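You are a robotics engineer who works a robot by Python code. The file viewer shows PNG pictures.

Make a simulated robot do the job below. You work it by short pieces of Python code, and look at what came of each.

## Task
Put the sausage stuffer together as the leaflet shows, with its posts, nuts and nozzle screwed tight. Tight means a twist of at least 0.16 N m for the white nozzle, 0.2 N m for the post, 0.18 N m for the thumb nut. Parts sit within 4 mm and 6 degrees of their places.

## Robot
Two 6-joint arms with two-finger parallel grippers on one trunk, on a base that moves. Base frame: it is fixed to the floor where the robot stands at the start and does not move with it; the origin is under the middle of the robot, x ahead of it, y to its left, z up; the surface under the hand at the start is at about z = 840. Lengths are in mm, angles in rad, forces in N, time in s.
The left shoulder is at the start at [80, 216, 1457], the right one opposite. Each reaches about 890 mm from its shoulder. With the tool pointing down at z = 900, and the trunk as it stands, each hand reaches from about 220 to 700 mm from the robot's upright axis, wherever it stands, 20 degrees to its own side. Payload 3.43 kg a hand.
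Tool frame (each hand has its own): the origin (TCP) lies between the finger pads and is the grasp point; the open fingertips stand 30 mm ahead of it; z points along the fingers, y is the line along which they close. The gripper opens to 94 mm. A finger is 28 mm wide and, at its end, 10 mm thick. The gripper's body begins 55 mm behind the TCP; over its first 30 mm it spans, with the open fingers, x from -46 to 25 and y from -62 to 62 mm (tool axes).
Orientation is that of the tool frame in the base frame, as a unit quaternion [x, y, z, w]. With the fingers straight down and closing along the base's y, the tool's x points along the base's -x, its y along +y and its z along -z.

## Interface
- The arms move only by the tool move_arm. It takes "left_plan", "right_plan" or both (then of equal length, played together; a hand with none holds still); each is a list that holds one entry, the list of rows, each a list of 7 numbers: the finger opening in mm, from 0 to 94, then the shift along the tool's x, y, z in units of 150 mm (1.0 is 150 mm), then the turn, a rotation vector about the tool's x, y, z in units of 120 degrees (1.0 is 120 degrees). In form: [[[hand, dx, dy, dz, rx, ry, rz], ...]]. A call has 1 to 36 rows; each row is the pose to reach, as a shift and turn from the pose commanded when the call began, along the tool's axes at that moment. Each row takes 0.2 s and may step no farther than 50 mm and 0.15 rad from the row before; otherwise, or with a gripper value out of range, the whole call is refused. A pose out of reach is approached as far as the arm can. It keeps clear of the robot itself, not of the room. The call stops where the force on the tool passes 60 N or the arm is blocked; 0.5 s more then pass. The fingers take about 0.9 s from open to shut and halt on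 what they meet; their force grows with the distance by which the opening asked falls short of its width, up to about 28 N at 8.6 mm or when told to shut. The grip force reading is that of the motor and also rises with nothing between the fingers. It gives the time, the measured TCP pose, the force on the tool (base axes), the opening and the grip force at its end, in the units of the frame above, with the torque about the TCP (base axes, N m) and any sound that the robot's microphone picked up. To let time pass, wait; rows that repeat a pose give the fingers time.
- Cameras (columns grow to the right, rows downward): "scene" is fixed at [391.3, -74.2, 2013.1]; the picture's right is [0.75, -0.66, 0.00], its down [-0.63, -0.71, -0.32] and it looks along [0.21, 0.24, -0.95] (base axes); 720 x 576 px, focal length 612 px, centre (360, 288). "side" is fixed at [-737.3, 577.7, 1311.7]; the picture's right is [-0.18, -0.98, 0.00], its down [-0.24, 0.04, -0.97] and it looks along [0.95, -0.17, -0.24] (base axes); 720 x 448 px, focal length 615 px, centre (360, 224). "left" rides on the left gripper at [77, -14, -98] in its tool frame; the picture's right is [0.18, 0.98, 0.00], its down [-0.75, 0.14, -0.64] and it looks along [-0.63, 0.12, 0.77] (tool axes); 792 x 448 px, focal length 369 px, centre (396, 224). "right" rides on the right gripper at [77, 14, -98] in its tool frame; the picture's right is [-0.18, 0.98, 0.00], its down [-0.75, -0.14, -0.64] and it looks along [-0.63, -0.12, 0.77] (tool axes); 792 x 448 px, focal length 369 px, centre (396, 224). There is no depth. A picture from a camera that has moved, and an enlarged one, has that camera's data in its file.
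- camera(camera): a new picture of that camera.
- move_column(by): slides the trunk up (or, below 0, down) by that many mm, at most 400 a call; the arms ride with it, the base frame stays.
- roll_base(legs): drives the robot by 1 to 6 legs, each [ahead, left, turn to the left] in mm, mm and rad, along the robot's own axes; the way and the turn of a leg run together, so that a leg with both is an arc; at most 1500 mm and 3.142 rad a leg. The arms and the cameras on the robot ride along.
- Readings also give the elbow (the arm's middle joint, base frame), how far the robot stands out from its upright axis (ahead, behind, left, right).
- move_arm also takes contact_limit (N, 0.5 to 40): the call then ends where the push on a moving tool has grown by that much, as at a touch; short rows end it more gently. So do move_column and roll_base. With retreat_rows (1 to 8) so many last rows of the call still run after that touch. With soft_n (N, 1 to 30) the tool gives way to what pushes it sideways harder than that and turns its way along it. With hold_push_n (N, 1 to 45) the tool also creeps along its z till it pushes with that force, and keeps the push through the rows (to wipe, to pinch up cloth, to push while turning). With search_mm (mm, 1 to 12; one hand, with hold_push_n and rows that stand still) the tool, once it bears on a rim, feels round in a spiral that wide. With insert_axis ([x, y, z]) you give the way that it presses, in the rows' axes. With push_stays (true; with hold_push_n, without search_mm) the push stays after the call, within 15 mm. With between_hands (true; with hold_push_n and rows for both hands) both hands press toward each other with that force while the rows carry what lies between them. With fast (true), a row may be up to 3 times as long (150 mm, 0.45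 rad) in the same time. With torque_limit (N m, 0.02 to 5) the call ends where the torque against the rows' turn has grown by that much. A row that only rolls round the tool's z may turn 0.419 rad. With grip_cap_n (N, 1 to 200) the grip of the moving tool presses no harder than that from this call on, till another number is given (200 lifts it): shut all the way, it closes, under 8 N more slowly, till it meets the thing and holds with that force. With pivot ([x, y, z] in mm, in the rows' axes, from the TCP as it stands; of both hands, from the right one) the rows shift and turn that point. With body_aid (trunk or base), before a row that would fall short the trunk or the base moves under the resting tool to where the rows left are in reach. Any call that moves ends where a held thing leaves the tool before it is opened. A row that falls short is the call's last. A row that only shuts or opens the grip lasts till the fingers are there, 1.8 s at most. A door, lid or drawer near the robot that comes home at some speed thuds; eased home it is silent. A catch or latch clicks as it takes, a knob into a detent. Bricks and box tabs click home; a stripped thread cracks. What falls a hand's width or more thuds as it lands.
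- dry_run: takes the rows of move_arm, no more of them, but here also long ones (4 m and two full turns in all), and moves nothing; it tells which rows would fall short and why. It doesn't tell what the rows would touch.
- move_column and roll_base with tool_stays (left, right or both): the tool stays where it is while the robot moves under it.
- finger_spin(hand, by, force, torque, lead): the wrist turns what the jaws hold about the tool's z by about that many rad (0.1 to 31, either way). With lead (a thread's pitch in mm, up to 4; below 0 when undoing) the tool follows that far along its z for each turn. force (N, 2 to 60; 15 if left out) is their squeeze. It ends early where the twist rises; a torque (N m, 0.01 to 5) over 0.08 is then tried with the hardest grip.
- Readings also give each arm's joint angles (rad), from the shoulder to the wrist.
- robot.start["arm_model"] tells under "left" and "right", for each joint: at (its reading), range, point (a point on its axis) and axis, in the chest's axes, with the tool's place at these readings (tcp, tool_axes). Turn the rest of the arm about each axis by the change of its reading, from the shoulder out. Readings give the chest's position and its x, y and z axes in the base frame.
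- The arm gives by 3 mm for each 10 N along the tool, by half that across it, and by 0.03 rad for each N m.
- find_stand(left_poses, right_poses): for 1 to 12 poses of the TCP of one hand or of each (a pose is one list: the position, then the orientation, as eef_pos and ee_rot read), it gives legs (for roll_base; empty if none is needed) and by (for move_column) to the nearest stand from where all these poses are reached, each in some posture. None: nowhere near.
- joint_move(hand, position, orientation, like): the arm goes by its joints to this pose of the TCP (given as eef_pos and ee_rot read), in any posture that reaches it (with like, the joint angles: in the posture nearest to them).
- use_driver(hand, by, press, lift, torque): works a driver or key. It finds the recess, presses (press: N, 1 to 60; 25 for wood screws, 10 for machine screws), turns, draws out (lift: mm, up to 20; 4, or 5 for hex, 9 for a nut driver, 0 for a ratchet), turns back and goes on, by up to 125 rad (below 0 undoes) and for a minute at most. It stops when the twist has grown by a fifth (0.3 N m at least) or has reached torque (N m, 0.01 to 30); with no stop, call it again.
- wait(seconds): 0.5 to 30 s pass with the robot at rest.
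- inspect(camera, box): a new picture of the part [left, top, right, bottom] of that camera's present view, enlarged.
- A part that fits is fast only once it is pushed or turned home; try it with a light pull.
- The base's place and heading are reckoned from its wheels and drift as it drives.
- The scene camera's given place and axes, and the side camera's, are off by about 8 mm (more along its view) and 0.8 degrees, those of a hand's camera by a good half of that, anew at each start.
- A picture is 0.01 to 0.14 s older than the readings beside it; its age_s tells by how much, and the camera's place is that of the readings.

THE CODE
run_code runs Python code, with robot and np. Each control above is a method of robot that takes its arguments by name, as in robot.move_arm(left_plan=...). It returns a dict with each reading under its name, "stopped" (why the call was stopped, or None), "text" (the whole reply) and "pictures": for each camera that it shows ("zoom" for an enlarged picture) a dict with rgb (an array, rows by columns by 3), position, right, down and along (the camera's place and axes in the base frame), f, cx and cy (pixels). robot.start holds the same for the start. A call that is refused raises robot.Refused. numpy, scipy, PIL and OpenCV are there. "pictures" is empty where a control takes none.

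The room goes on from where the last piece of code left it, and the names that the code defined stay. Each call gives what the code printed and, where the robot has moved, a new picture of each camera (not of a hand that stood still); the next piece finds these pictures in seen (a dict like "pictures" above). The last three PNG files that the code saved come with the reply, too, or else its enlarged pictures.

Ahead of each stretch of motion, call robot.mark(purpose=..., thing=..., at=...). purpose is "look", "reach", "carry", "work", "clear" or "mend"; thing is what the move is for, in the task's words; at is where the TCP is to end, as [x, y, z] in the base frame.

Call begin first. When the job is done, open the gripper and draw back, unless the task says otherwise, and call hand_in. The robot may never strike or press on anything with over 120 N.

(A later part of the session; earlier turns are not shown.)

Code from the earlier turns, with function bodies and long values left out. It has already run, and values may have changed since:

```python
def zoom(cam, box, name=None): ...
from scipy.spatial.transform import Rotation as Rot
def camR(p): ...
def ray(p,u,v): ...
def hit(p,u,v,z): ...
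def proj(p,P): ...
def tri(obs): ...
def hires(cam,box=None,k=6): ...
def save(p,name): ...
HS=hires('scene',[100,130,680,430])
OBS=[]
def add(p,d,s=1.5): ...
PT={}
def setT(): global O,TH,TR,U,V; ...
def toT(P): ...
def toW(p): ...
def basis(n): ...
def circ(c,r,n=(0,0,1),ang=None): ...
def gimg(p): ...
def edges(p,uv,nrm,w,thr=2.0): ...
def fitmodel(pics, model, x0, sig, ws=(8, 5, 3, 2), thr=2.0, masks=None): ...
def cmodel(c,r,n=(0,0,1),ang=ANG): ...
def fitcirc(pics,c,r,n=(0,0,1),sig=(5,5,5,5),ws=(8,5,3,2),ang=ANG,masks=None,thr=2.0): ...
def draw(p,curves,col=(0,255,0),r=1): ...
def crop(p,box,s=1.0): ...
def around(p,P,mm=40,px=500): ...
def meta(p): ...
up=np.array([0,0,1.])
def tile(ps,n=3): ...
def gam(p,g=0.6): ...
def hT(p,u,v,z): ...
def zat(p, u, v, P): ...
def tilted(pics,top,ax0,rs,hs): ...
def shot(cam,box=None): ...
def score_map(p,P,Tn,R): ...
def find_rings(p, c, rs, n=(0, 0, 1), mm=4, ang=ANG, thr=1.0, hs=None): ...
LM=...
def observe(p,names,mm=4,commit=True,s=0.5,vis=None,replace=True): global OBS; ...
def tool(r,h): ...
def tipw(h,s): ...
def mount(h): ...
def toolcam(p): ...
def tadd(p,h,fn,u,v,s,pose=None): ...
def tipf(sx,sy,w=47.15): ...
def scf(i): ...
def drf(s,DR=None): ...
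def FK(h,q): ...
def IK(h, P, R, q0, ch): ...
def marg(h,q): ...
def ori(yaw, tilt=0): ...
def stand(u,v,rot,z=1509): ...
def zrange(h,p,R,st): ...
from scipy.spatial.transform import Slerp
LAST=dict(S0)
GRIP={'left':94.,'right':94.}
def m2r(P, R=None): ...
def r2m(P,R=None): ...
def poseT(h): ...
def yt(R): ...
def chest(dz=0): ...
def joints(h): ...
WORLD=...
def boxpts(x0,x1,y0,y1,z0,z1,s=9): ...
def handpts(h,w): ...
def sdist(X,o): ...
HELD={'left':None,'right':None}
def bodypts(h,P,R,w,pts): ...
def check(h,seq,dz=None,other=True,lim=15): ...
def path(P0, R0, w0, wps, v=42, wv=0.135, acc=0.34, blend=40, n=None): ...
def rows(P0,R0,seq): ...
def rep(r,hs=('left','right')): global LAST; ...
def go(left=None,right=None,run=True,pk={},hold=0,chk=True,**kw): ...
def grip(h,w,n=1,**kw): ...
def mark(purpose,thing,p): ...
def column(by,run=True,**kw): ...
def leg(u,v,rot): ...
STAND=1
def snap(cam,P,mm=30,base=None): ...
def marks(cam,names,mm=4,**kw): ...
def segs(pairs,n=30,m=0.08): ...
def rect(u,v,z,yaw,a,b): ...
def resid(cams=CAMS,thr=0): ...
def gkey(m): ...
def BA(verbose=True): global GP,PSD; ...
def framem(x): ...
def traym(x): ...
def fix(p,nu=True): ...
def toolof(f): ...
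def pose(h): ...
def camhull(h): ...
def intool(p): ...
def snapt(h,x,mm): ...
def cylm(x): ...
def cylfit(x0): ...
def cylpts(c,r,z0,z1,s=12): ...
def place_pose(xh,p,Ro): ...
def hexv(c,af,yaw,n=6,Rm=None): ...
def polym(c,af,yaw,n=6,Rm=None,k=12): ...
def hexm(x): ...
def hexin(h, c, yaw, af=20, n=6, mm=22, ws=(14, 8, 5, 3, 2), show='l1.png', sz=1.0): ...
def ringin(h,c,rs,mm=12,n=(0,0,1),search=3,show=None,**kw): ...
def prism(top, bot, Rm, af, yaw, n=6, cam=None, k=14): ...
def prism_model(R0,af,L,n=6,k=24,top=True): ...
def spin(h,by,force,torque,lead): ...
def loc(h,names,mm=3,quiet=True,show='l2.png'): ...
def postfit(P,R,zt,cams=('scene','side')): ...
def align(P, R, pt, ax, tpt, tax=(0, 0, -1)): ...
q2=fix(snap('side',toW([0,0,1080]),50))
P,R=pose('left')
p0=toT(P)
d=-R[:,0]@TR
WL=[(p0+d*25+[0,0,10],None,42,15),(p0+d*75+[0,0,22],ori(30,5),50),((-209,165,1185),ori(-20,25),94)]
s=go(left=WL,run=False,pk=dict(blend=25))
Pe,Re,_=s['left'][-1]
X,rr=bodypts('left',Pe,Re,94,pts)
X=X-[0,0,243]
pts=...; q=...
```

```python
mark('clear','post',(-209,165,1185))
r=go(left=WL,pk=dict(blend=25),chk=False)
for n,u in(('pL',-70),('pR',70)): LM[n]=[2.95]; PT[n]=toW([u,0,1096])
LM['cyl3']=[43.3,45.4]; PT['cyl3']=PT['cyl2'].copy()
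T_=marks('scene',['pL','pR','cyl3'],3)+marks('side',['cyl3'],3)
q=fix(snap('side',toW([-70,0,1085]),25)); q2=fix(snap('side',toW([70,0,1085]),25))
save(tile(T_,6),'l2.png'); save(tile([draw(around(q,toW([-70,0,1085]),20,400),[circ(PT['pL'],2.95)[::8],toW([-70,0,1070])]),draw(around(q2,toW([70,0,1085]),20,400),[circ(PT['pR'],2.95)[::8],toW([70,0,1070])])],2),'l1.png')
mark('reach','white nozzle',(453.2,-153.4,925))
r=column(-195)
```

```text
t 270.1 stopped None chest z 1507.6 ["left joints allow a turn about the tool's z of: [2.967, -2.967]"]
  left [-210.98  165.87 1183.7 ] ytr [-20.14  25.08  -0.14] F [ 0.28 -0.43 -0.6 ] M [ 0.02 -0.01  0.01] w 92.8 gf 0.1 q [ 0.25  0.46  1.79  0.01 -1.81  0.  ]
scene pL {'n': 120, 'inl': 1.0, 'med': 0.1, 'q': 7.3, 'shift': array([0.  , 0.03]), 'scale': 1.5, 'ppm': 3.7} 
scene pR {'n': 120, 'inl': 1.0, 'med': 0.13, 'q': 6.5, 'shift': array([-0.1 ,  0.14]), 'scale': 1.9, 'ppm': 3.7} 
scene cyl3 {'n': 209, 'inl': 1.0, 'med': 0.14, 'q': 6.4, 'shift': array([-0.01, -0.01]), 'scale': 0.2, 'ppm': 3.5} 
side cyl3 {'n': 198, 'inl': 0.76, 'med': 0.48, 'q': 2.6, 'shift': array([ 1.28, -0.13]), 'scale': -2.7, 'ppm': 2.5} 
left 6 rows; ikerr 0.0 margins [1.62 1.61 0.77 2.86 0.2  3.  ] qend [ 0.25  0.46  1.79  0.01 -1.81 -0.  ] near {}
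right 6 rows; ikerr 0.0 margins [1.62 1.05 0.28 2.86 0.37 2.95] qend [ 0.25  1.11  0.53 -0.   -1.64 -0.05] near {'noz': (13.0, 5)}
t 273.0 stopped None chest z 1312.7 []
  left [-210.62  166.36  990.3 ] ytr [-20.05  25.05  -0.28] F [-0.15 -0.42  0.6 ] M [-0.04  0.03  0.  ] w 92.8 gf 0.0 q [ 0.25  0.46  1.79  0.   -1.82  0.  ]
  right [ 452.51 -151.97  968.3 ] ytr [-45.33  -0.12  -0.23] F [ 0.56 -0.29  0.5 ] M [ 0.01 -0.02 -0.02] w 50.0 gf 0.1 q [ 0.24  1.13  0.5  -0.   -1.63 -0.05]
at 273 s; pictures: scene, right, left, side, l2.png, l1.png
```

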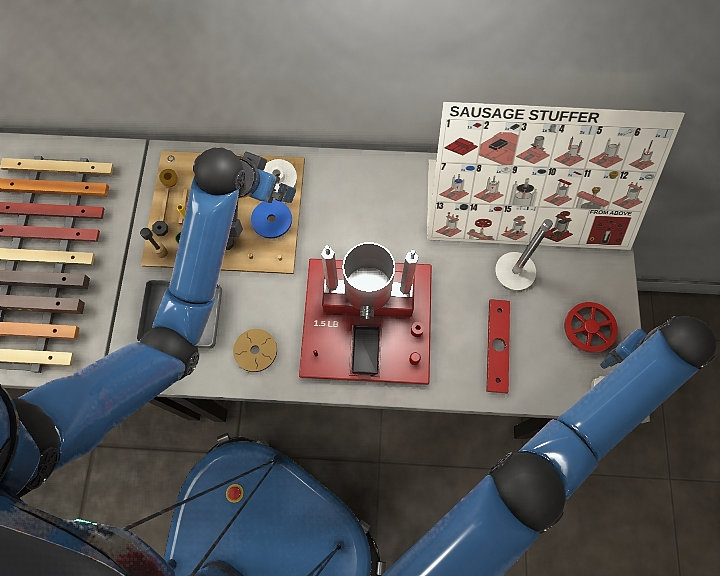

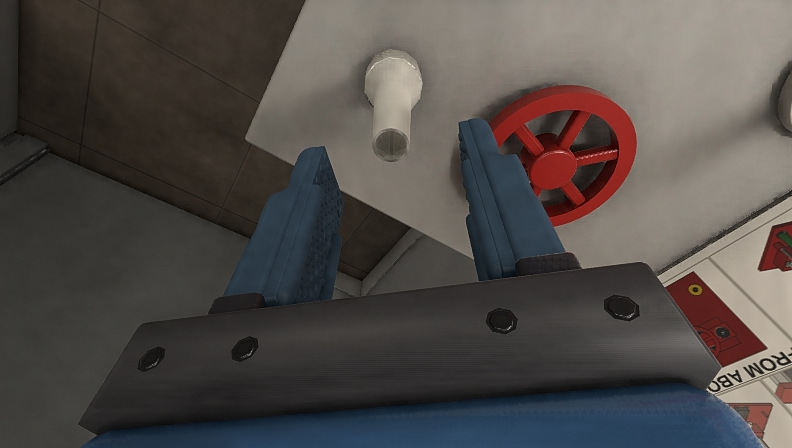

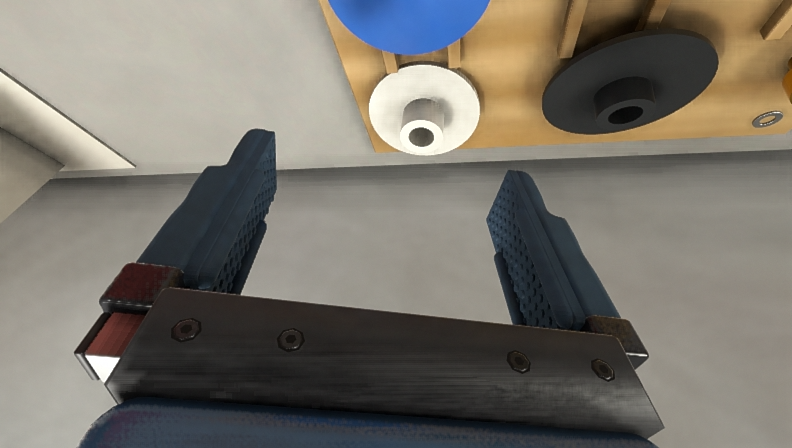

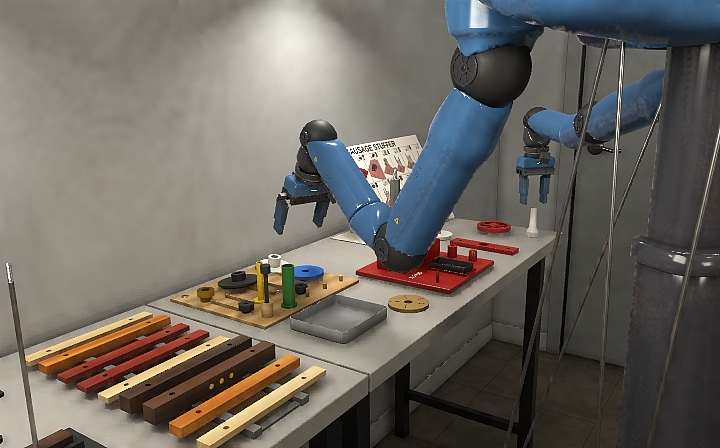

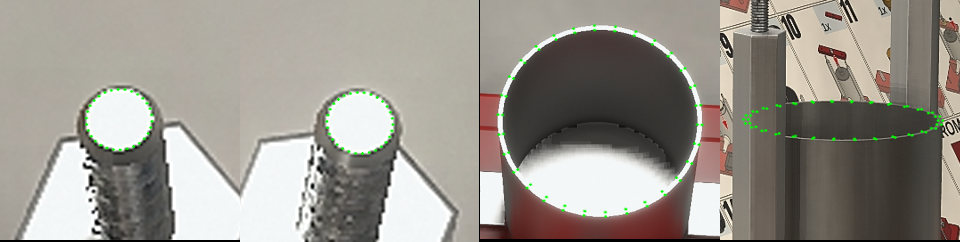

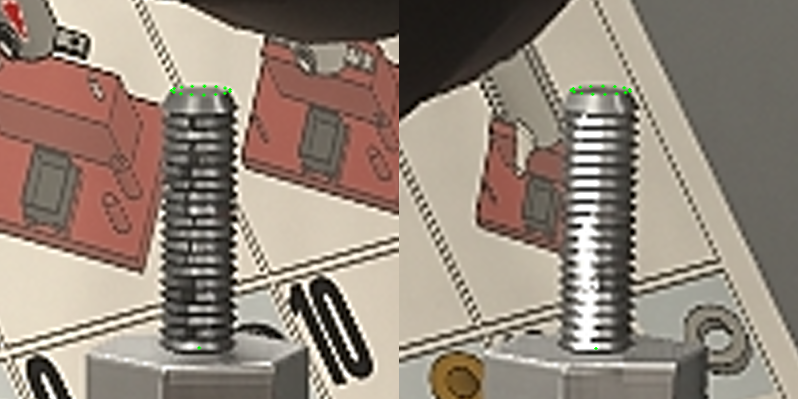

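```python
OBS[:]=[o for o in OBS if o[1]!='cyl3']
def revsil(o,n,prof,C,k=14):
    # silhouette points of a solid of revolution (origin o, axis n, profile [(s,r)..]) seen from C
    a,b=basis(n); Ps=[];Ts=[]
    for (s0,r0),(s1,r1) in prof:
        t=np.linspace(0.08,0.92,k); s=s0+(s1-s0)*t; r=r0+(r1-r0)*t; m=(r1-r0)/(s1-s0); d=C-o; dn=d@n; rho=np.hypot(d@a,d@b); ph=np.arctan2(d@b,d@a)
        al=np.arccos(np.clip((r0+m*(dn-s0))/rho,-1,1))
        for sg in(1,-1):
            e=np.cos(ph+sg*al)*a+np.sin(ph+sg*al)*b; Ps.append(o+np.outer(s,n)+np.outer(r,e)); Ts.append(np.tile((n+m*e)/np.hypot(1,m),(k,1)))
    return np.vstack(Ps),np.vstack(Ts)
def fitrev(pics,o,n,prof,rings,sig=(2,2,2,.03,.03),ws=(10,6,4,3,2),thr=1.2,show='l1.png',mm=50,px=420,keep=None):
    # rings: (s,r,side): side 0 whole ring, 1 only the half towards the camera, -1 the far half
    o=np.asarray(o,float); n=np.asarray(n,float)/np.linalg.norm(n); a,b=basis(n); sizes=[]
    def geo(x): m=n+x[3]*a+x[4]*b; return o+x[:3],m/np.linalg.norm(m)
    def one(x,p):
        oo,m=geo(x); M=[revsil(oo,m,prof,p['position'])] if prof else []; aa,bb=basis(m); d=p['position']-o; ph=np.arctan2(d@bb,d@aa)
        for s,r,sd in rings: M.append(cmodel(oo+s*m,r,m,ph+(np.linspace(0,2*np.pi,60,endpoint=False) if sd==0 else np.linspace(-1.3,1.3,30)+(np.pi if sd<0 else 0))))
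        return np.vstack([q[0] for q in M]),np.vstack([q[1] for q in M])
    def model(x): M=[one(x,p) for p in pics]; return np.vstack([q[0] for q in M]),np.vstack([q[1] for q in M])
    N=len(one(np.zeros(5),pics[0])[0]); masks=[(lambda P,uv,j=j:(np.arange(len(P))//N==j)&(True if keep is None else keep(j,P,uv))) for j in range(len(pics))]
    x,i=fitmodel(pics,model,np.zeros(5),sig,ws,thr,masks); oo,m=geo(x)
    ss=[s for pr in prof for s,_ in pr]+[r[0] for r in rings]; mid=oo+m*(min(ss)+max(ss))/2
    if show: save(tile([draw(around(p,mid,mm,px),[one(x,p)[0][::2]],r=0.8) for p in pics],4),show)
    return oo,m,i
P,R=loc('right',['wheel'])
NP=[((0.5,17.3),(15.5,17.3)),((17,16.3),(30,10.8)),((33,10.3),(85,7.7))]; NR=[(85.7,7.7,0),(85.7,6.3,0),(0,17.3,1)]
o=PT['noz']-[0,0,85.7]; ps=[fix(snap('right',o+[0,0,55],35)),fix(snap('side',o+[0,0,43],45)),fix(HS)]
o,n,i=fitrev(ps,o,up,NP,NR,sig=(2,2,1,.002,.002)); print(toT(o),i,'top in tool',R.T@(o+85.7*n-P),'face',R.T@(o-P))
```

```text
loc ['wheel'] err mm [0. 0.] -> [ 452.34 -150.82  967.68] [-45.4   -0.03  -0.2 ]
[ 454.18 -153.12  837.56] {'n': 648, 'inl': 0.52, 'med': 0.95} top in tool [ 1.22 -2.35 44.43] face [  0.22  -2.47 130.13]
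at 273 s; pictures: l2.png, l1.png
```

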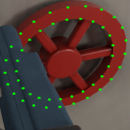

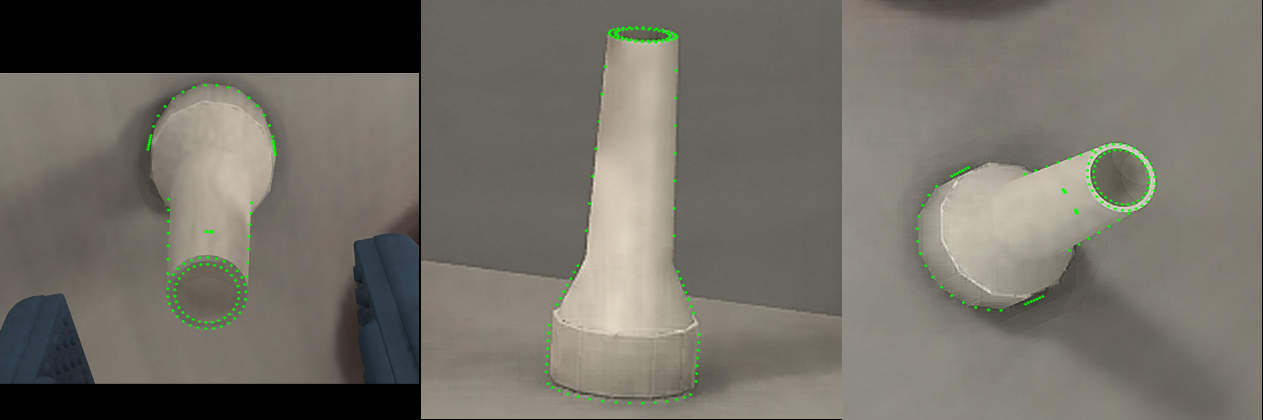

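```python
def nozdef(y):
    rc,hc,r1,s2,r2,rt,L=y
    return [((0.5,rc),(hc-0.5,rc)),((hc+0.5,r1),(s2,r2)),((s2,r2),(L,rt))],[(L,rt,0),(L,rt-1.2,0),(0,rc,1),(hc,rc,1)]
def nozone(o,n,y,p):
    prof,rings=nozdef(y); M=[revsil(o,n,prof,p['position'])]; aa,bb=basis(n); d=p['position']-o; ph=np.arctan2(d@bb,d@aa)
    for s,r,sd in rings: M.append(cmodel(o+s*n,r,n,ph+(np.linspace(0,2*np.pi,60,endpoint=False) if sd==0 else np.linspace(-1.3,1.3,30))))
    return np.vstack([q[0] for q in M]),np.vstack([q[1] for q in M])
def m_(x): M=[nozone(toW(x[:3]),up,x[3:],p) for p in ps]; return np.vstack([q[0] for q in M]),np.vstack([q[1] for q in M])
x0=[453.6,-153.3,838,16.8,16,16,30.5,10.1,7.7,85.3]; N=len(m_(np.array(x0))[0])//3
x,i=fitmodel(ps,m_,x0,[1,1,1,1,1,1,2,1,1,1],ws=(6,4,3,2,2),thr=1.0,masks=[(lambda P,uv,j=j:np.arange(len(P))//N==j) for j in range(3)]); print(x,i); NY=x[3:]
o=toW(x[:3]); save(tile([draw(around(p,o+[0,0,43],48,520),[nozone(o,up,NY,p)[0][::2]],r=0.8) for p in ps],3),'l1.png')
print('top in tool',R.T@(o+NY[6]*up-P),'face',R.T@(o-P))
x=ringin('right',R.T@(o+NY[6]*up-P),[NY[5],NY[5]-1.2],show='l2.png',thr=0.6)
```

```text
[ 452.98 -153.57  839.13   16.56   14.69   16.03   29.58    9.98    7.95   84.05] {'n': 767, 'inl': 0.83, 'med': 0.33}
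top in tool [ 1.45 -2.25 44.5 ] face [  1.4   -1.96 128.56]
ring [ 1.44 -2.24 44.5 ] {'n': 240, 'inl': 0.92, 'med': 0.25, 'q': 2.2, 'shift': array([0.01, 0.  ]), 'scale': 0.1, 'ppm': 14.1}
at 273 s; pictures: l1.png, l2.png
```

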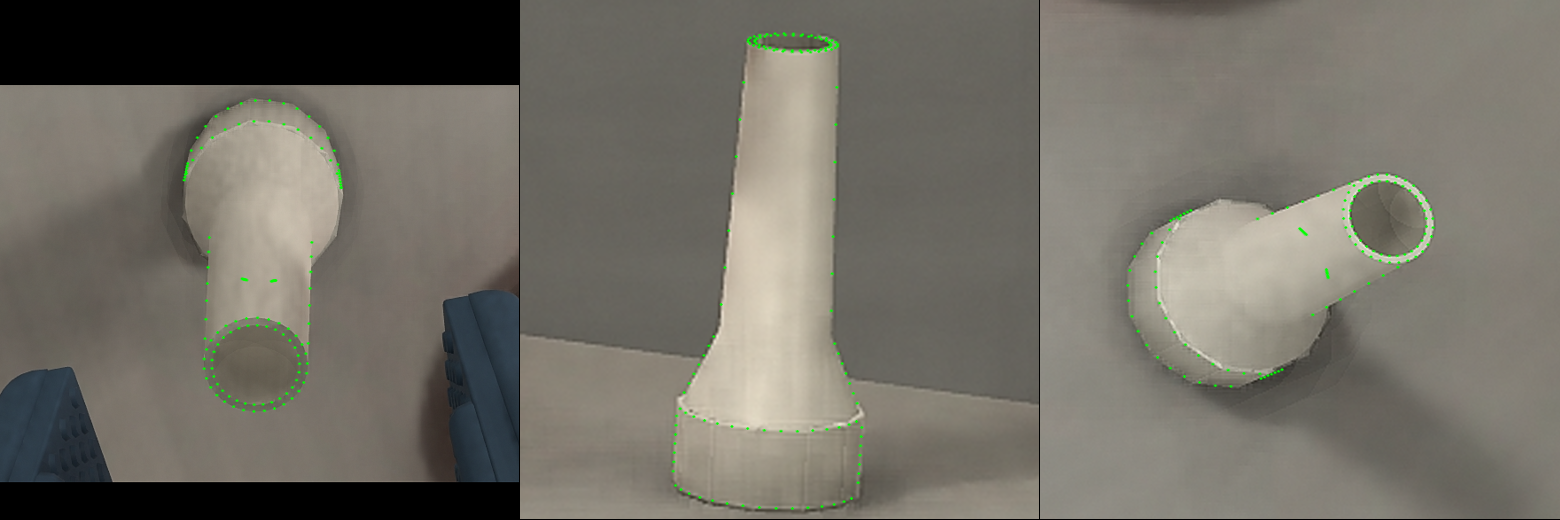

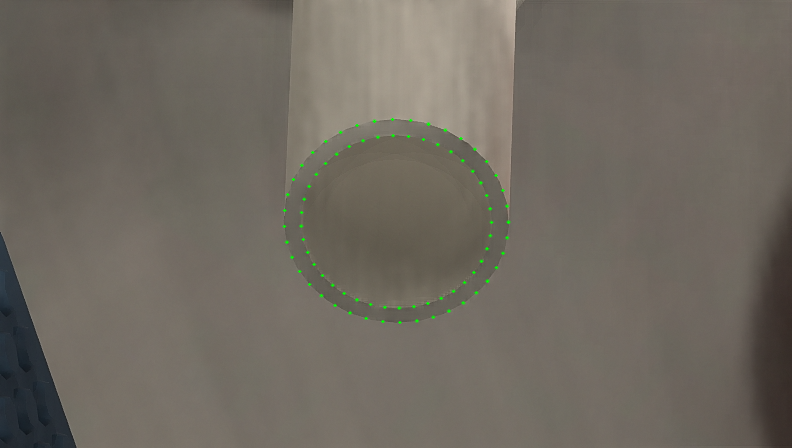

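```python
r=column(-43.5)
P,R=loc('right',['wheel'],show=None)
c=R.T@(o+NY[6]*up-P); print(c); x=ringin('right',c,[NY[5],NY[5]-1.2],thr=0.6)
ps=[snapt('right',(0,0,45),35)]
oo,nn,i=fitrev(ps,x+[0,0,84],(0,0,-1),*nozdef(NY),sig=(1,1,1,.005,.005),ws=(6,4,3,2),thr=0.8); print(oo,oo+84*nn,i)
```

```text
left 6 rows; ikerr 0.0 margins [1.62 1.61 0.78 2.86 0.2  3.  ] qend [ 0.25  0.46  1.79  0.   -1.81  0.  ] near {}
right 6 rows; ikerr 0.0 margins [1.62 1.02 0.21 2.86 0.4  2.96] qend [ 0.24  1.15  0.46 -0.   -1.61 -0.05] near {'noz': (4.5, 5)}
t 274.2 stopped None chest z 1269.5 []
  left [-210.27  166.01  945.9 ] ytr [-20.05  25.05  -0.28] F [ 0.42 -0.57 -0.3 ] M [ 0.01 -0.01  0.  ] w 92.8 gf 0.0 q [ 0.25  0.46  1.79  0.   -1.81  0.  ]
  right [ 452.08 -152.68  925.3 ] ytr [-45.33  -0.23  -0.23] F [-0.5  -0.21 -0.1 ] M [-0.02 -0.04  0.04] w 50.0 gf 0.1 q [ 0.24  1.13  0.5  -0.   -1.63 -0.05]
loc ['wheel'] err mm [-0.  0.] -> [ 451.26 -152.28  925.36] [-45.48  -0.06  -0.25]
[-0.32 -2.12  2.19]
ring [-0.11 -2.21  2.19] {'n': 240, 'inl': 0.91, 'med': 0.28, 'q': 2.1, 'shift': array([-0.13, -0.15]), 'scale': 0.8, 'ppm': 17.6}
[ 0.19 -1.91 85.57] [ 0.38 -2.1   1.57] {'n': 263, 'inl': 0.76, 'med': 0.39}
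at 274 s; pictures: scene, right, left, side, l1.png
```

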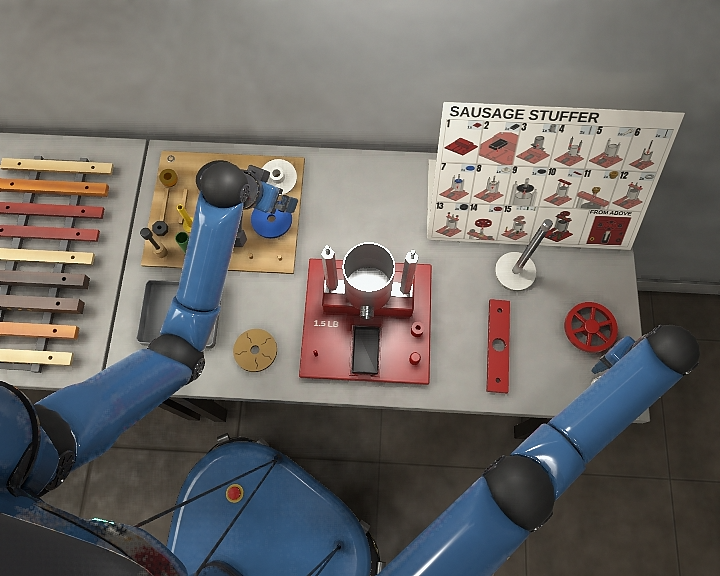

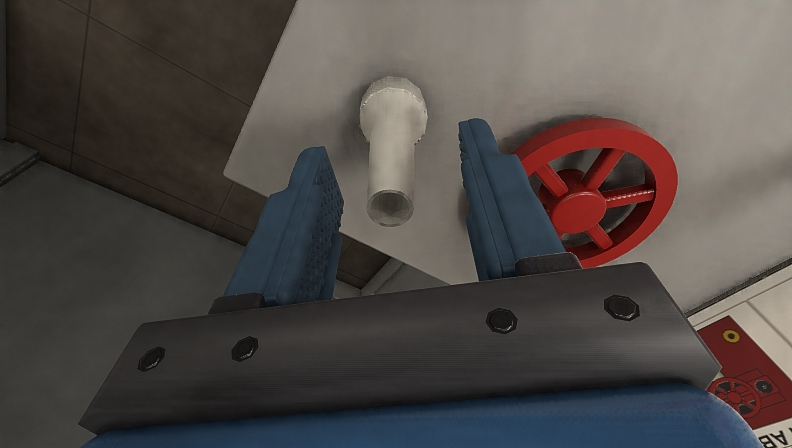

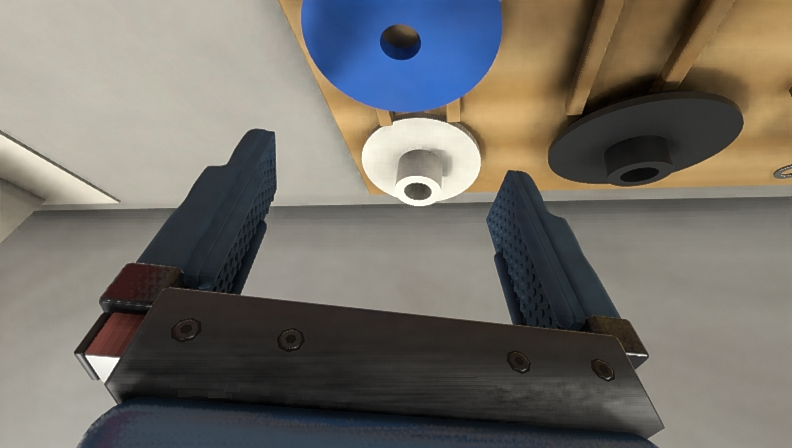

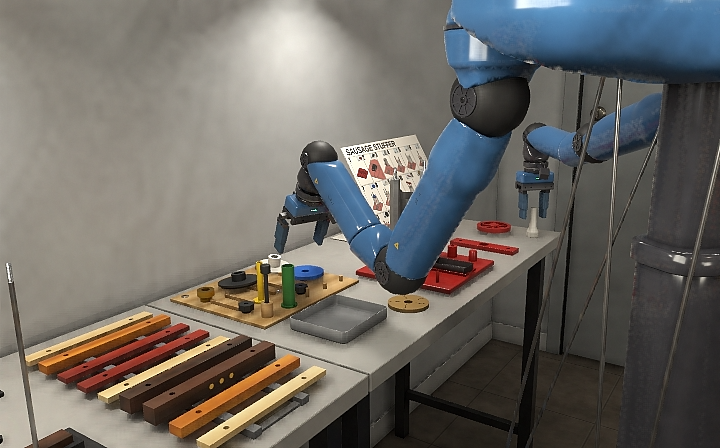

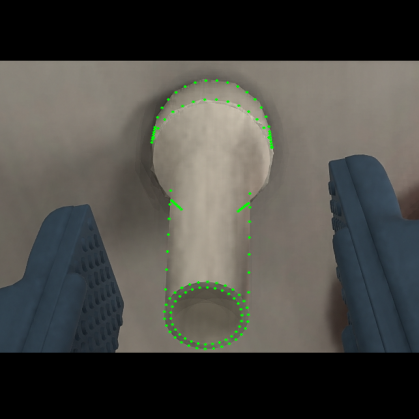

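```python
def rel(h,steps,**kw):
    # steps: (opening, dx,dy,dz in mm, rx,ry,rz in rad) in the tool's axes
    plan=[[float(s[0])]+[float(v)/150 for v in s[1:4]]+[float(v)/np.radians(120) for v in (list(s[4:7]) if len(s)>4 else [0,0,0])] for s in steps]
    r=robot.move_arm(**{h+'_plan':[plan]},**kw); GRIP[h]=steps[-1][0]; return rep(r,[h])
r=rel('right',[(40,0.1,-1.1,0.3),(28,0.2,-2.1,0.6),(28,0.2,-2.1,0.6)])
r=grip('right',5,1,grip_cap_n=7)
r=grip('right',5,2,grip_cap_n=20)
def nozin(f0=(0,0,85),n0=(0,0,-1),show='l1.png'):
    ps=[snapt('right',(0,0,45),35)]
    oo,nn,i=fitrev(ps,f0,n0,*nozdef(NY),sig=(1,1,1,.03,.03),ws=(12,8,5,3,2),thr=0.8,show=show); print('face',oo,'tip',oo+84*nn,i); return oo,nn
oo,nn=nozin()
```

```text
t 274.9 stopped None chest z 1269.5 ["right joints allow a turn about the tool's z of: [2.967, -2.967]"]
  right [ 452.42 -153.46  923.7 ] ytr [-45.33  -0.23  -0.23] F [-0.43 -0.7  -0.5 ] M [-0.01  0.02  0.02] w 28.1 gf 0.0 q [ 0.25  1.13  0.49 -0.   -1.62 -0.05]
t 276.1 stopped None chest z 1269.3 ["right joints allow a turn about the tool's z of: [2.967, -2.967]"]
  right [ 451.86 -153.31  923.4 ] ytr [-45.33  -0.23  -0.23] F [-0.56  0.57  0.5 ] M [-0.   -0.01 -0.03] w 17.4 gf 7.7 q [ 0.25  1.13  0.5  -0.   -1.63 -0.05]
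t 276.7 stopped None chest z 1269.4 ["right joints allow a turn about the tool's z of: [2.967, -2.967]"]
  right [ 453.49 -153.4   923.9 ] ytr [-45.33  -0.34  -0.11] F [-0.78 -0.35  1.2 ] M [ 0.03  0.03 -0.02] w 17.2 gf 19.0 q [ 0.25  1.13  0.5  -0.   -1.63 -0.05]
face [ 0.32 -0.31 84.05] tip [0.54 0.09 0.05] {'n': 249, 'inl': 0.71, 'med': 0.5}
at 277 s; pictures: scene, right, side, l1.png
```

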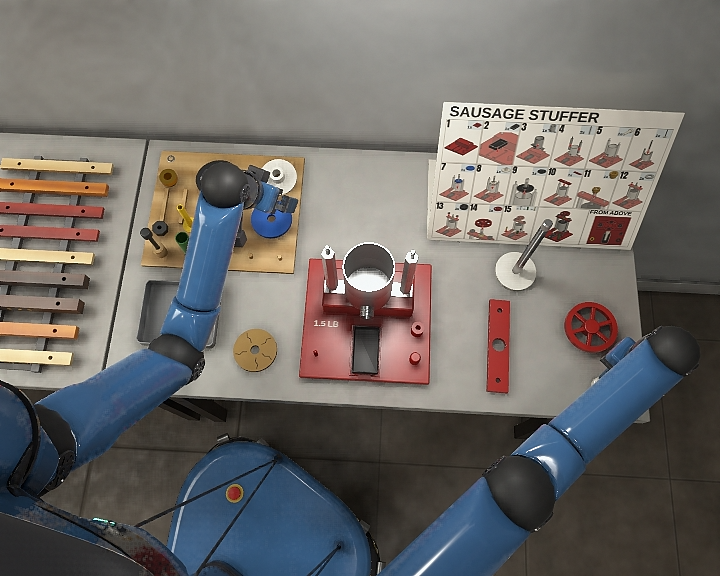

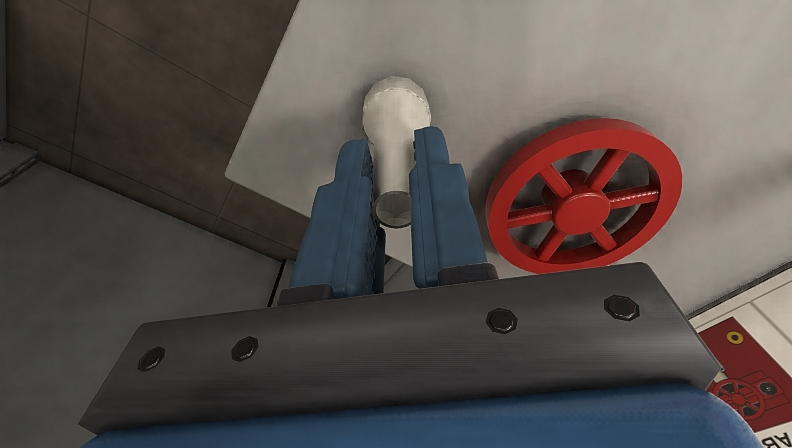

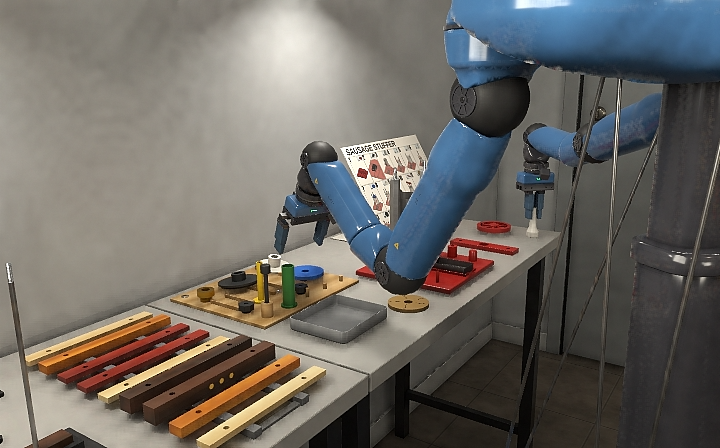

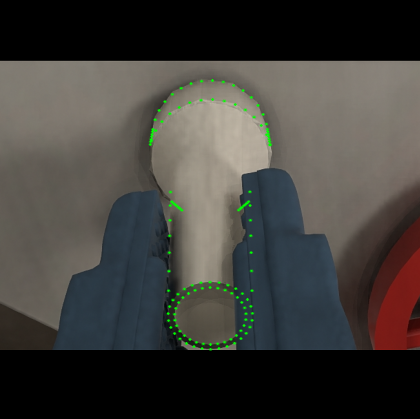

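```python
P,R=loc('right',['wheel'],show=None)
WH=hires('right',[470,100,700,285],4); WH['stand']=STAND
WORLD.pop('noz'); HELD['right']=np.vstack([cylpts((0,0),16.6,68,84),cylpts((0,0),10,0,68)])
mark('carry','white nozzle',(-1,-140,923))
r=column(LAST['trunk travel left (down, up)'][1]-1)
ps=[fix(snap('scene',toW([-1,-55,923]),25)),fix(snap('side',toW([-1,-55,923]),25))]
def outm(x):
    M=[cmodel(toW(x[:3]),x[3],V),cmodel(toW(x[:3]),x[4],V)]; return np.vstack([m[0] for m in M]),np.vstack([m[1] for m in M])
x,i=fitmodel(ps,outm,[-1,-63.3,923,11.5,8.3],[1,2,2,1,1],ws=(6,4,3,2),thr=1.5); print(x,i); XO=x
save(tile([draw(around(p,toW([-1,-55,923]),22,500),[outm(x)[0][::3]],r=0.8) for p in ps],2),'l1.png')
oo,nn=nozin(show=None)
```

```text
loc ['wheel'] err mm [ 0. -0.] -> [ 452.67 -153.14  923.82] [-45.41  -0.15  -0.19]
left 6 rows; ikerr 0.0 margins [1.62 1.61 0.78 2.86 0.2  3.  ] qend [ 0.25  0.46  1.78  0.01 -1.81  0.  ] near {}
right 6 rows; ikerr 0.0 margins [1.62 1.03 0.24 2.86 0.38 2.95] qend [ 0.25  1.13  0.49 -0.   -1.62 -0.05] near {}
t 280.3 stopped None chest z 1507.0 []
  left [-210.12  166.57 1181.1 ] ytr [-20.02  24.96  -0.14] F [ 0.35 -0.5   0.6 ] M [ 0.03  0.01 -0.02] w 92.8 gf 0.0 q [ 0.25  0.46  1.79  0.   -1.81  0.  ]
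  right [ 452.56 -153.88 1161.  ] ytr [-45.33  -0.34  -0.23] F [-0.15 -0.56 -0.6 ] M [-0.02 -0.02  0.01] w 17.2 gf 18.6 q [ 0.25  1.13  0.5  -0.   -1.63 -0.05]
[ -2.19 -65.12 924.65  10.63  10.62] {'n': 480, 'inl': 0.63, 'med': 0.75}
face [ 0.37 -0.34 83.99] tip [ 0.56  0.1  -0.01] {'n': 251, 'inl': 0.73, 'med': 0.44}
at 280 s; pictures: scene, right, left, side, l1.png
```

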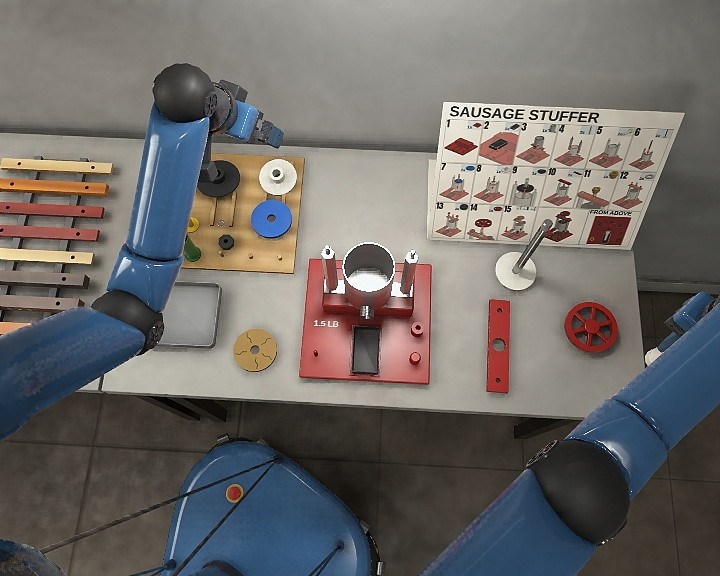

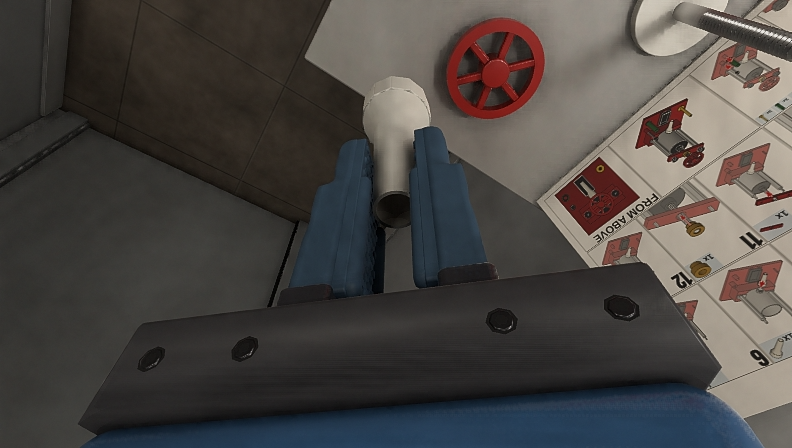

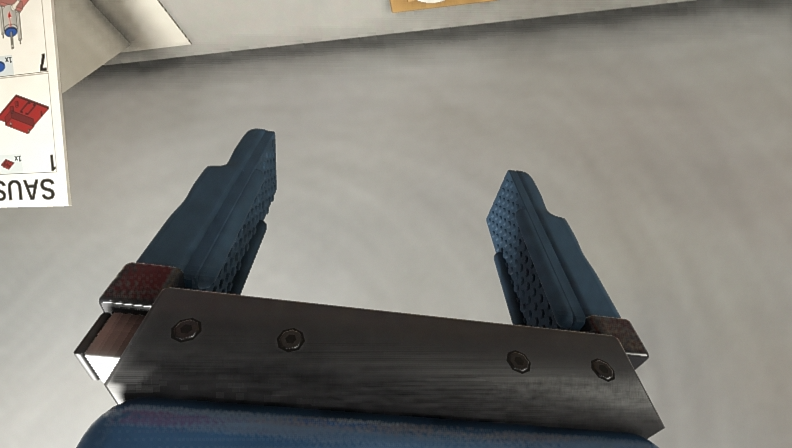

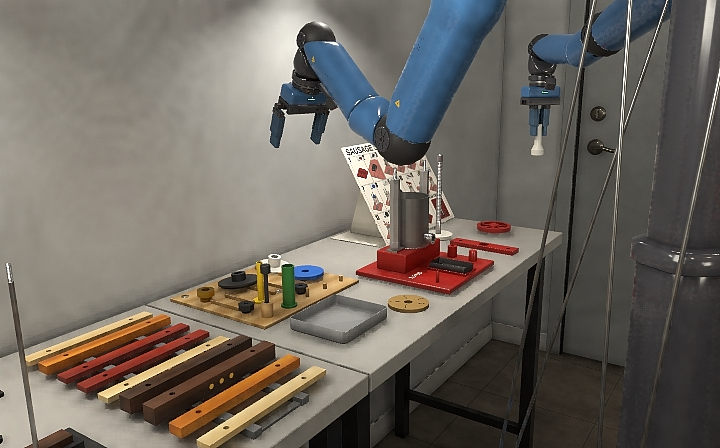

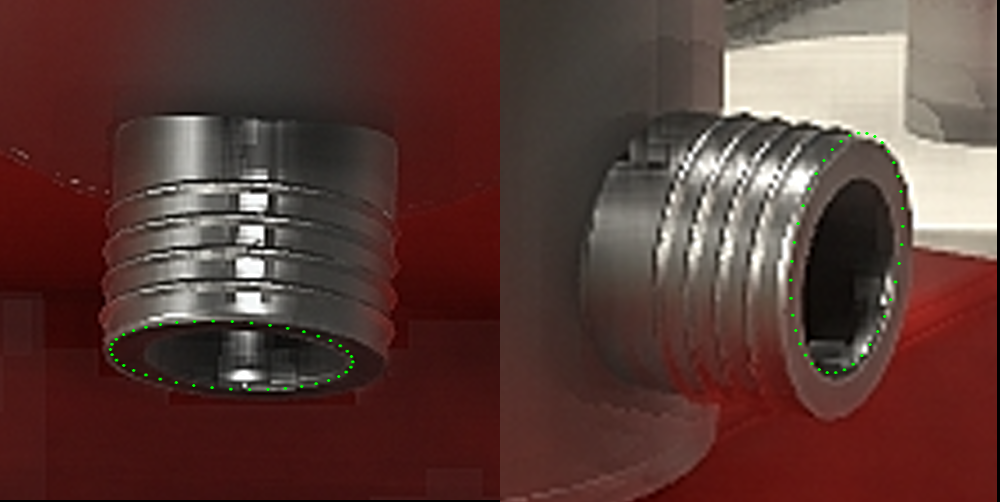

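```python
cs=[around(p,toW([-1,-55,923]),22,500) for p in ps]
X,e=tri([(cs[0],246,357),(cs[1],345,277)]); print(toT(X),e)
x,i=fitmodel(ps,outm,list(toT(X))+[12.4,9.0],[.5,.5,.5,.3,.3],ws=(3,2,2),thr=1.0); print(x,i); XO=x
save(tile([draw(c,[outm(x)[0][::3]],r=0.8) for c in cs],2),'l1.png')
def jpath(h,qs,w,step=0.11,ds=42):
    ch=chest(); Q=Rot.from_rotvec([0,0,ch[1]]).as_matrix(); qs=np.array(qs); m=len(qs)-1
    from scipy.special import comb
    t=np.linspace(0,1,300); q=sum(comb(m,k)*np.outer((1-t)**(m-k)*t**k,qs[k]) for k in range(m+1))
    F=[FK(h,a)[:2] for a in q]; X=np.array([Q@f[0]+ch[0] for f in F]); RR=Rot.from_matrix([Q@f[1] for f in F])
    return X,RR,q
def resample(X,RR,w,v=42,wv=0.135,acc=0.3):
    dx=np.linalg.norm(np.diff(X,axis=0),axis=1); da=(RR[:-1].inv()*RR[1:]).magnitude(); ds=np.maximum(np.maximum(dx/v,da/wv),1e-6); u=np.r_[0,np.ones(len(ds)-1),0]
    for i in range(1,len(u)): u[i]=min(u[i],np.sqrt(u[i-1]**2+2*acc*ds[i-1]))
    for i in range(len(u)-2,-1,-1): u[i]=min(u[i],np.sqrt(u[i+1]**2+2*acc*ds[i]))
    t=np.r_[0,np.cumsum(2*ds/(u[:-1]+u[1:]))]; N=int(np.ceil(t[-1])); s=np.arange(len(X)); sk=np.clip(np.interp(np.arange(1,N+1)/N*t[-1],t,s),0,s[-1]); sl=Slerp(s,RR); w=np.broadcast_to(w,len(X))
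    return [(np.array([np.interp(a,s,X[:,k]) for k in range(3)]),sl(a).as_matrix(),float(np.interp(a,s,w))) for a in sk]
def anchor(X,RR,P0,R0,P1,R1):
    t=np.linspace(0,1,len(X))[:,None]; X=X+(1-t)*(P0-X[0])+t*(P1-X[-1])
    e0=(Rot.from_matrix(R0)*RR[0].inv()).as_rotvec(); e1=(Rot.from_matrix(R1)*RR[-1].inv()).as_rotvec(); return X,Rot.from_rotvec((1-t)*e0+t*e1)*RR
def roll(R,a): return R@Rot.from_rotvec([0,0,a]).as_matrix()
P0,R0=pose('right'); R1=roll(ori(0,90),np.radians(-100)); P1=toW(XO[:3]+[0,-10,0])-R1@oo
q0=joints('right'); q1,e,_=IK('right',P1,R1,[-0.43,-0.06,0.98,-0.27,0.67,1.9],chest()); print(toT(P1),q0,q1,e)
qm=(q0+q1)/2; qm[3]=0
X,RR,qq=jpath('right',[q0,qm,q1],5); X,RR=anchor(X,RR,P0,R0,P1,R1); seq=resample(X,RR,5)
check('right',seq); print([toT(s[0]).round().tolist() for s in seq[::3]])
print(robot.dry_run(right_plan=[rows(P0,R0,seq)])['text'])
```

```text
[ -0.95 -64.39 922.06] [np.float64(0.04309053123795016), np.float64(0.04309053123788955)]
[ -1.05 -64.7  921.96  12.41   8.92] {'n': 480, 'inl': 0.79, 'med': 0.34}
[  -1.36 -158.69  921.57] [ 0.25  1.13  0.5  -0.   -1.63 -0.05] [-0.42 -0.09  1.02 -0.28  0.67  4.76] 0.0006282568465228156
right 37 rows; ikerr 0.1 margins [ 1.44  1.04  0.24  2.58  0.4  -1.76] qend [-0.42 -0.09  1.02 -0.28  0.67  4.76] near {'bar': (10.2, 22), 'gpeg': (-0.1, 27), 'sock': (-0.1, 29), 'plate': (9.9, 31), 'block': (-14.9, 30), 'ears': (0.6, 30), 'postR': (3.2, 30), 'tray': (10.9, 30), 'psR': (10.8, 30), 'cyl': (2.8, 32), 'outlet': (-4.3, 33)}
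[[452.0, -151.0, 1157.0], [439.0, -123.0, 1117.0], [415.0, -90.0, 1066.0], [386.0, -63.0, 1022.0], [351.0, -43.0, 985.0], [311.0, -31.0, 955.0], [268.0, -27.0, 933.0], [220.0, -32.0, 917.0], [170.0, -46.0, 909.0], [119.0, -69.0, 906.0], [68.0, -100.0, 909.0], [20.0, -139.0, 917.0], [-1.0, -159.0, 922.0]]
Traceback (most recent call last):
  File "code73", line 27, in <module>
    print(robot.dry_run(right_plan=[rows(P0,R0,seq)])['text'])
          ~~~~~~~~~~~~~^^^^^^^^^^^^^^^^^^^^^^^^^^^^^^
Refused: the rows must be a list of 1 to 36 entries
at 280 s; pictures: l1.png
```

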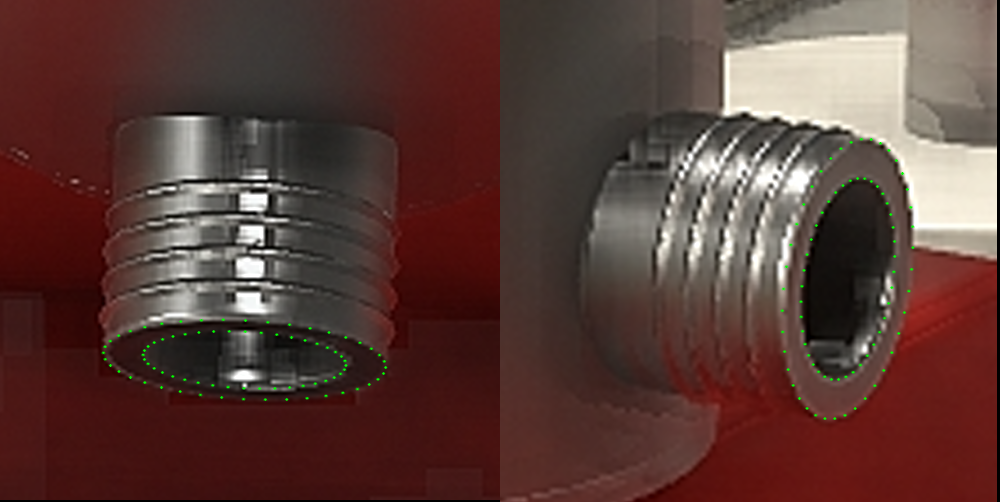

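```python
q1,e,_=IK('right',P1,R1,[-0.43,-0.06,0.98,-0.27,0.67,-1.5],chest())
qa,e,_=IK('right',toW([300,-270,1080]),roll(ori(-46,35),-0.4),[0.2,0.3,1.6,0,-1.3,-0.4],chest()); print(qa,e)
qb,e,_=IK('right',toW([30,-290,945]),roll(ori(-8,88),np.radians(-100)),q1,chest()); print(qb,e,q1); qb[3]=-0.05;qb[5]=-1.7
X,RR,qq=jpath('right',[q0,qa,qb,q1],5); X,RR=anchor(X,RR,P0,R0,P1,R1); seq=resample(X,RR,5,wv=0.14)
check('right',seq,lim=30); print([toT(s[0]).round().tolist() for s in seq[::2]])
print(robot.dry_run(right_plan=[rows(P0,R0,seq)])['text'])
```

```text
[ 0.22  0.03  1.98  0.01 -1.4  -0.41] 0.0016806107802079437
[-0.2  -0.46  1.41 -0.45  0.63 -1.38] 0.0015162429013396619 [-0.42 -0.09  1.02 -0.28  0.67 -1.52]
right 24 rows; ikerr 0.0 margins [1.44 0.94 0.27 2.58 0.39 1.46] qend [-0.42 -0.09  1.02 -0.28  0.67 -1.52] near {'gpeg': (27.8, 19), 'outlet': (11.7, 23), 'table': (28.9, 23), 'tray': (29.6, 23), 'cyl': (29.2, 23)}
[[452.0, -152.0, 1154.0], [442.0, -152.0, 1108.0], [410.0, -154.0, 1049.0], [373.0, -157.0, 1010.0], [333.0, -160.0, 984.0], [293.0, -164.0, 967.0], [250.0, -168.0, 957.0], [205.0, -175.0, 949.0], [157.0, -183.0, 943.0], [103.0, -190.0, 937.0], [41.0, -188.0, 928.0], [3.0, -163.0, 922.0]]
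every row is in reach
at 280 s; pictures: scene, side
```

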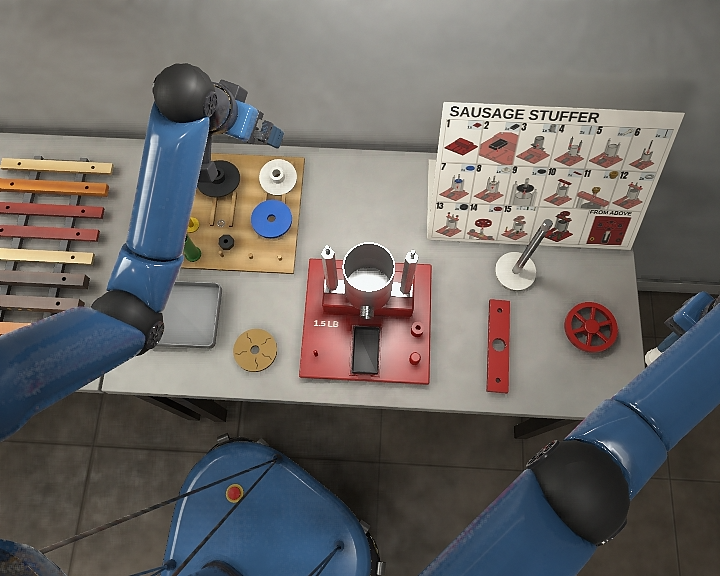

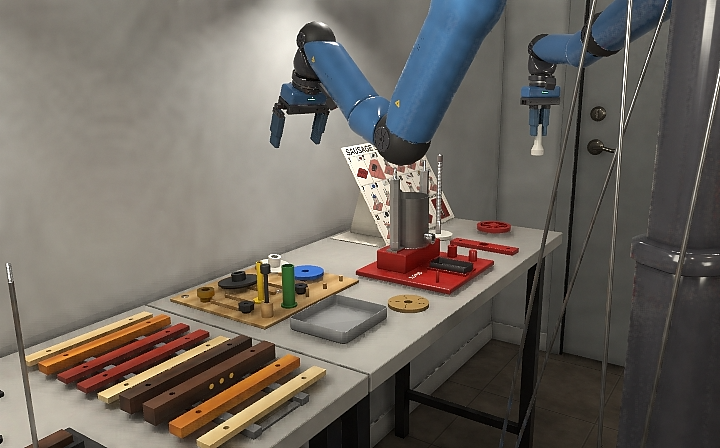

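```python
def runseq(h,P0,R0,seq,**kw):
    r=robot.move_arm(**{h+'_plan':[rows(P0,R0,seq)]},**kw); GRIP[h]=seq[-1][2]; return rep(r,[h])
r=runseq('right',P0,R0,seq)
def nozworld(show='l1.png',f0=None):
    P,R=pose('right'); f=P+R@oo if f0 is None else f0; n=R@nn if f0 is None else -V
    ps=[fix(snap('scene',f+n*25,45)),fix(snap('side',f+n*25,45))]
    prof,rings=nozdef(NY); o_,n_,i=fitrev(ps,f,n,prof,[(0,NY[0],1),(NY[1],NY[0],1)],sig=(2,2,2,.02,.02),ws=(8,5,3,2),thr=1.0,show=show,mm=50,px=480,keep=lambda j,P,uv:((P-f)@n<52))
    print('face',toT(o_),'axis deg',np.degrees(n_@TR),i,'| by hand',toT(P+R@oo),np.degrees(R@nn@TR)); return o_,n_
oo,nn=nozin(show='l2.png'); f_,n_=nozworld()
```

```text
t 285.5 stopped None chest z 1506.3 ["right joints allow a turn about the tool's z of: [4.538, -1.396]"]
  right [   0.54 -158.93  923.4 ] ytr [-177.72  -90.39  -79.73] F [0.  0.  0.1] M [-0.02 -0.01  0.  ] w 17.2 gf 18.2 q [-0.41 -0.09  1.02 -0.29  0.67 -1.51]
face [-0.01 -0.47 84.63] tip [ 0.15 -0.09  0.64] {'n': 255, 'inl': 0.62, 'med': 0.64}
face [  1.83 -74.8  921.95] axis deg [  0.4  -57.24  -2.49] {'n': 252, 'inl': 0.69, 'med': 0.58} | by hand [  0.75 -73.81 924.16] [  0.23 -57.29  -0.6 ]
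at 286 s; pictures: scene, right, side, l2.png, l1.png
```

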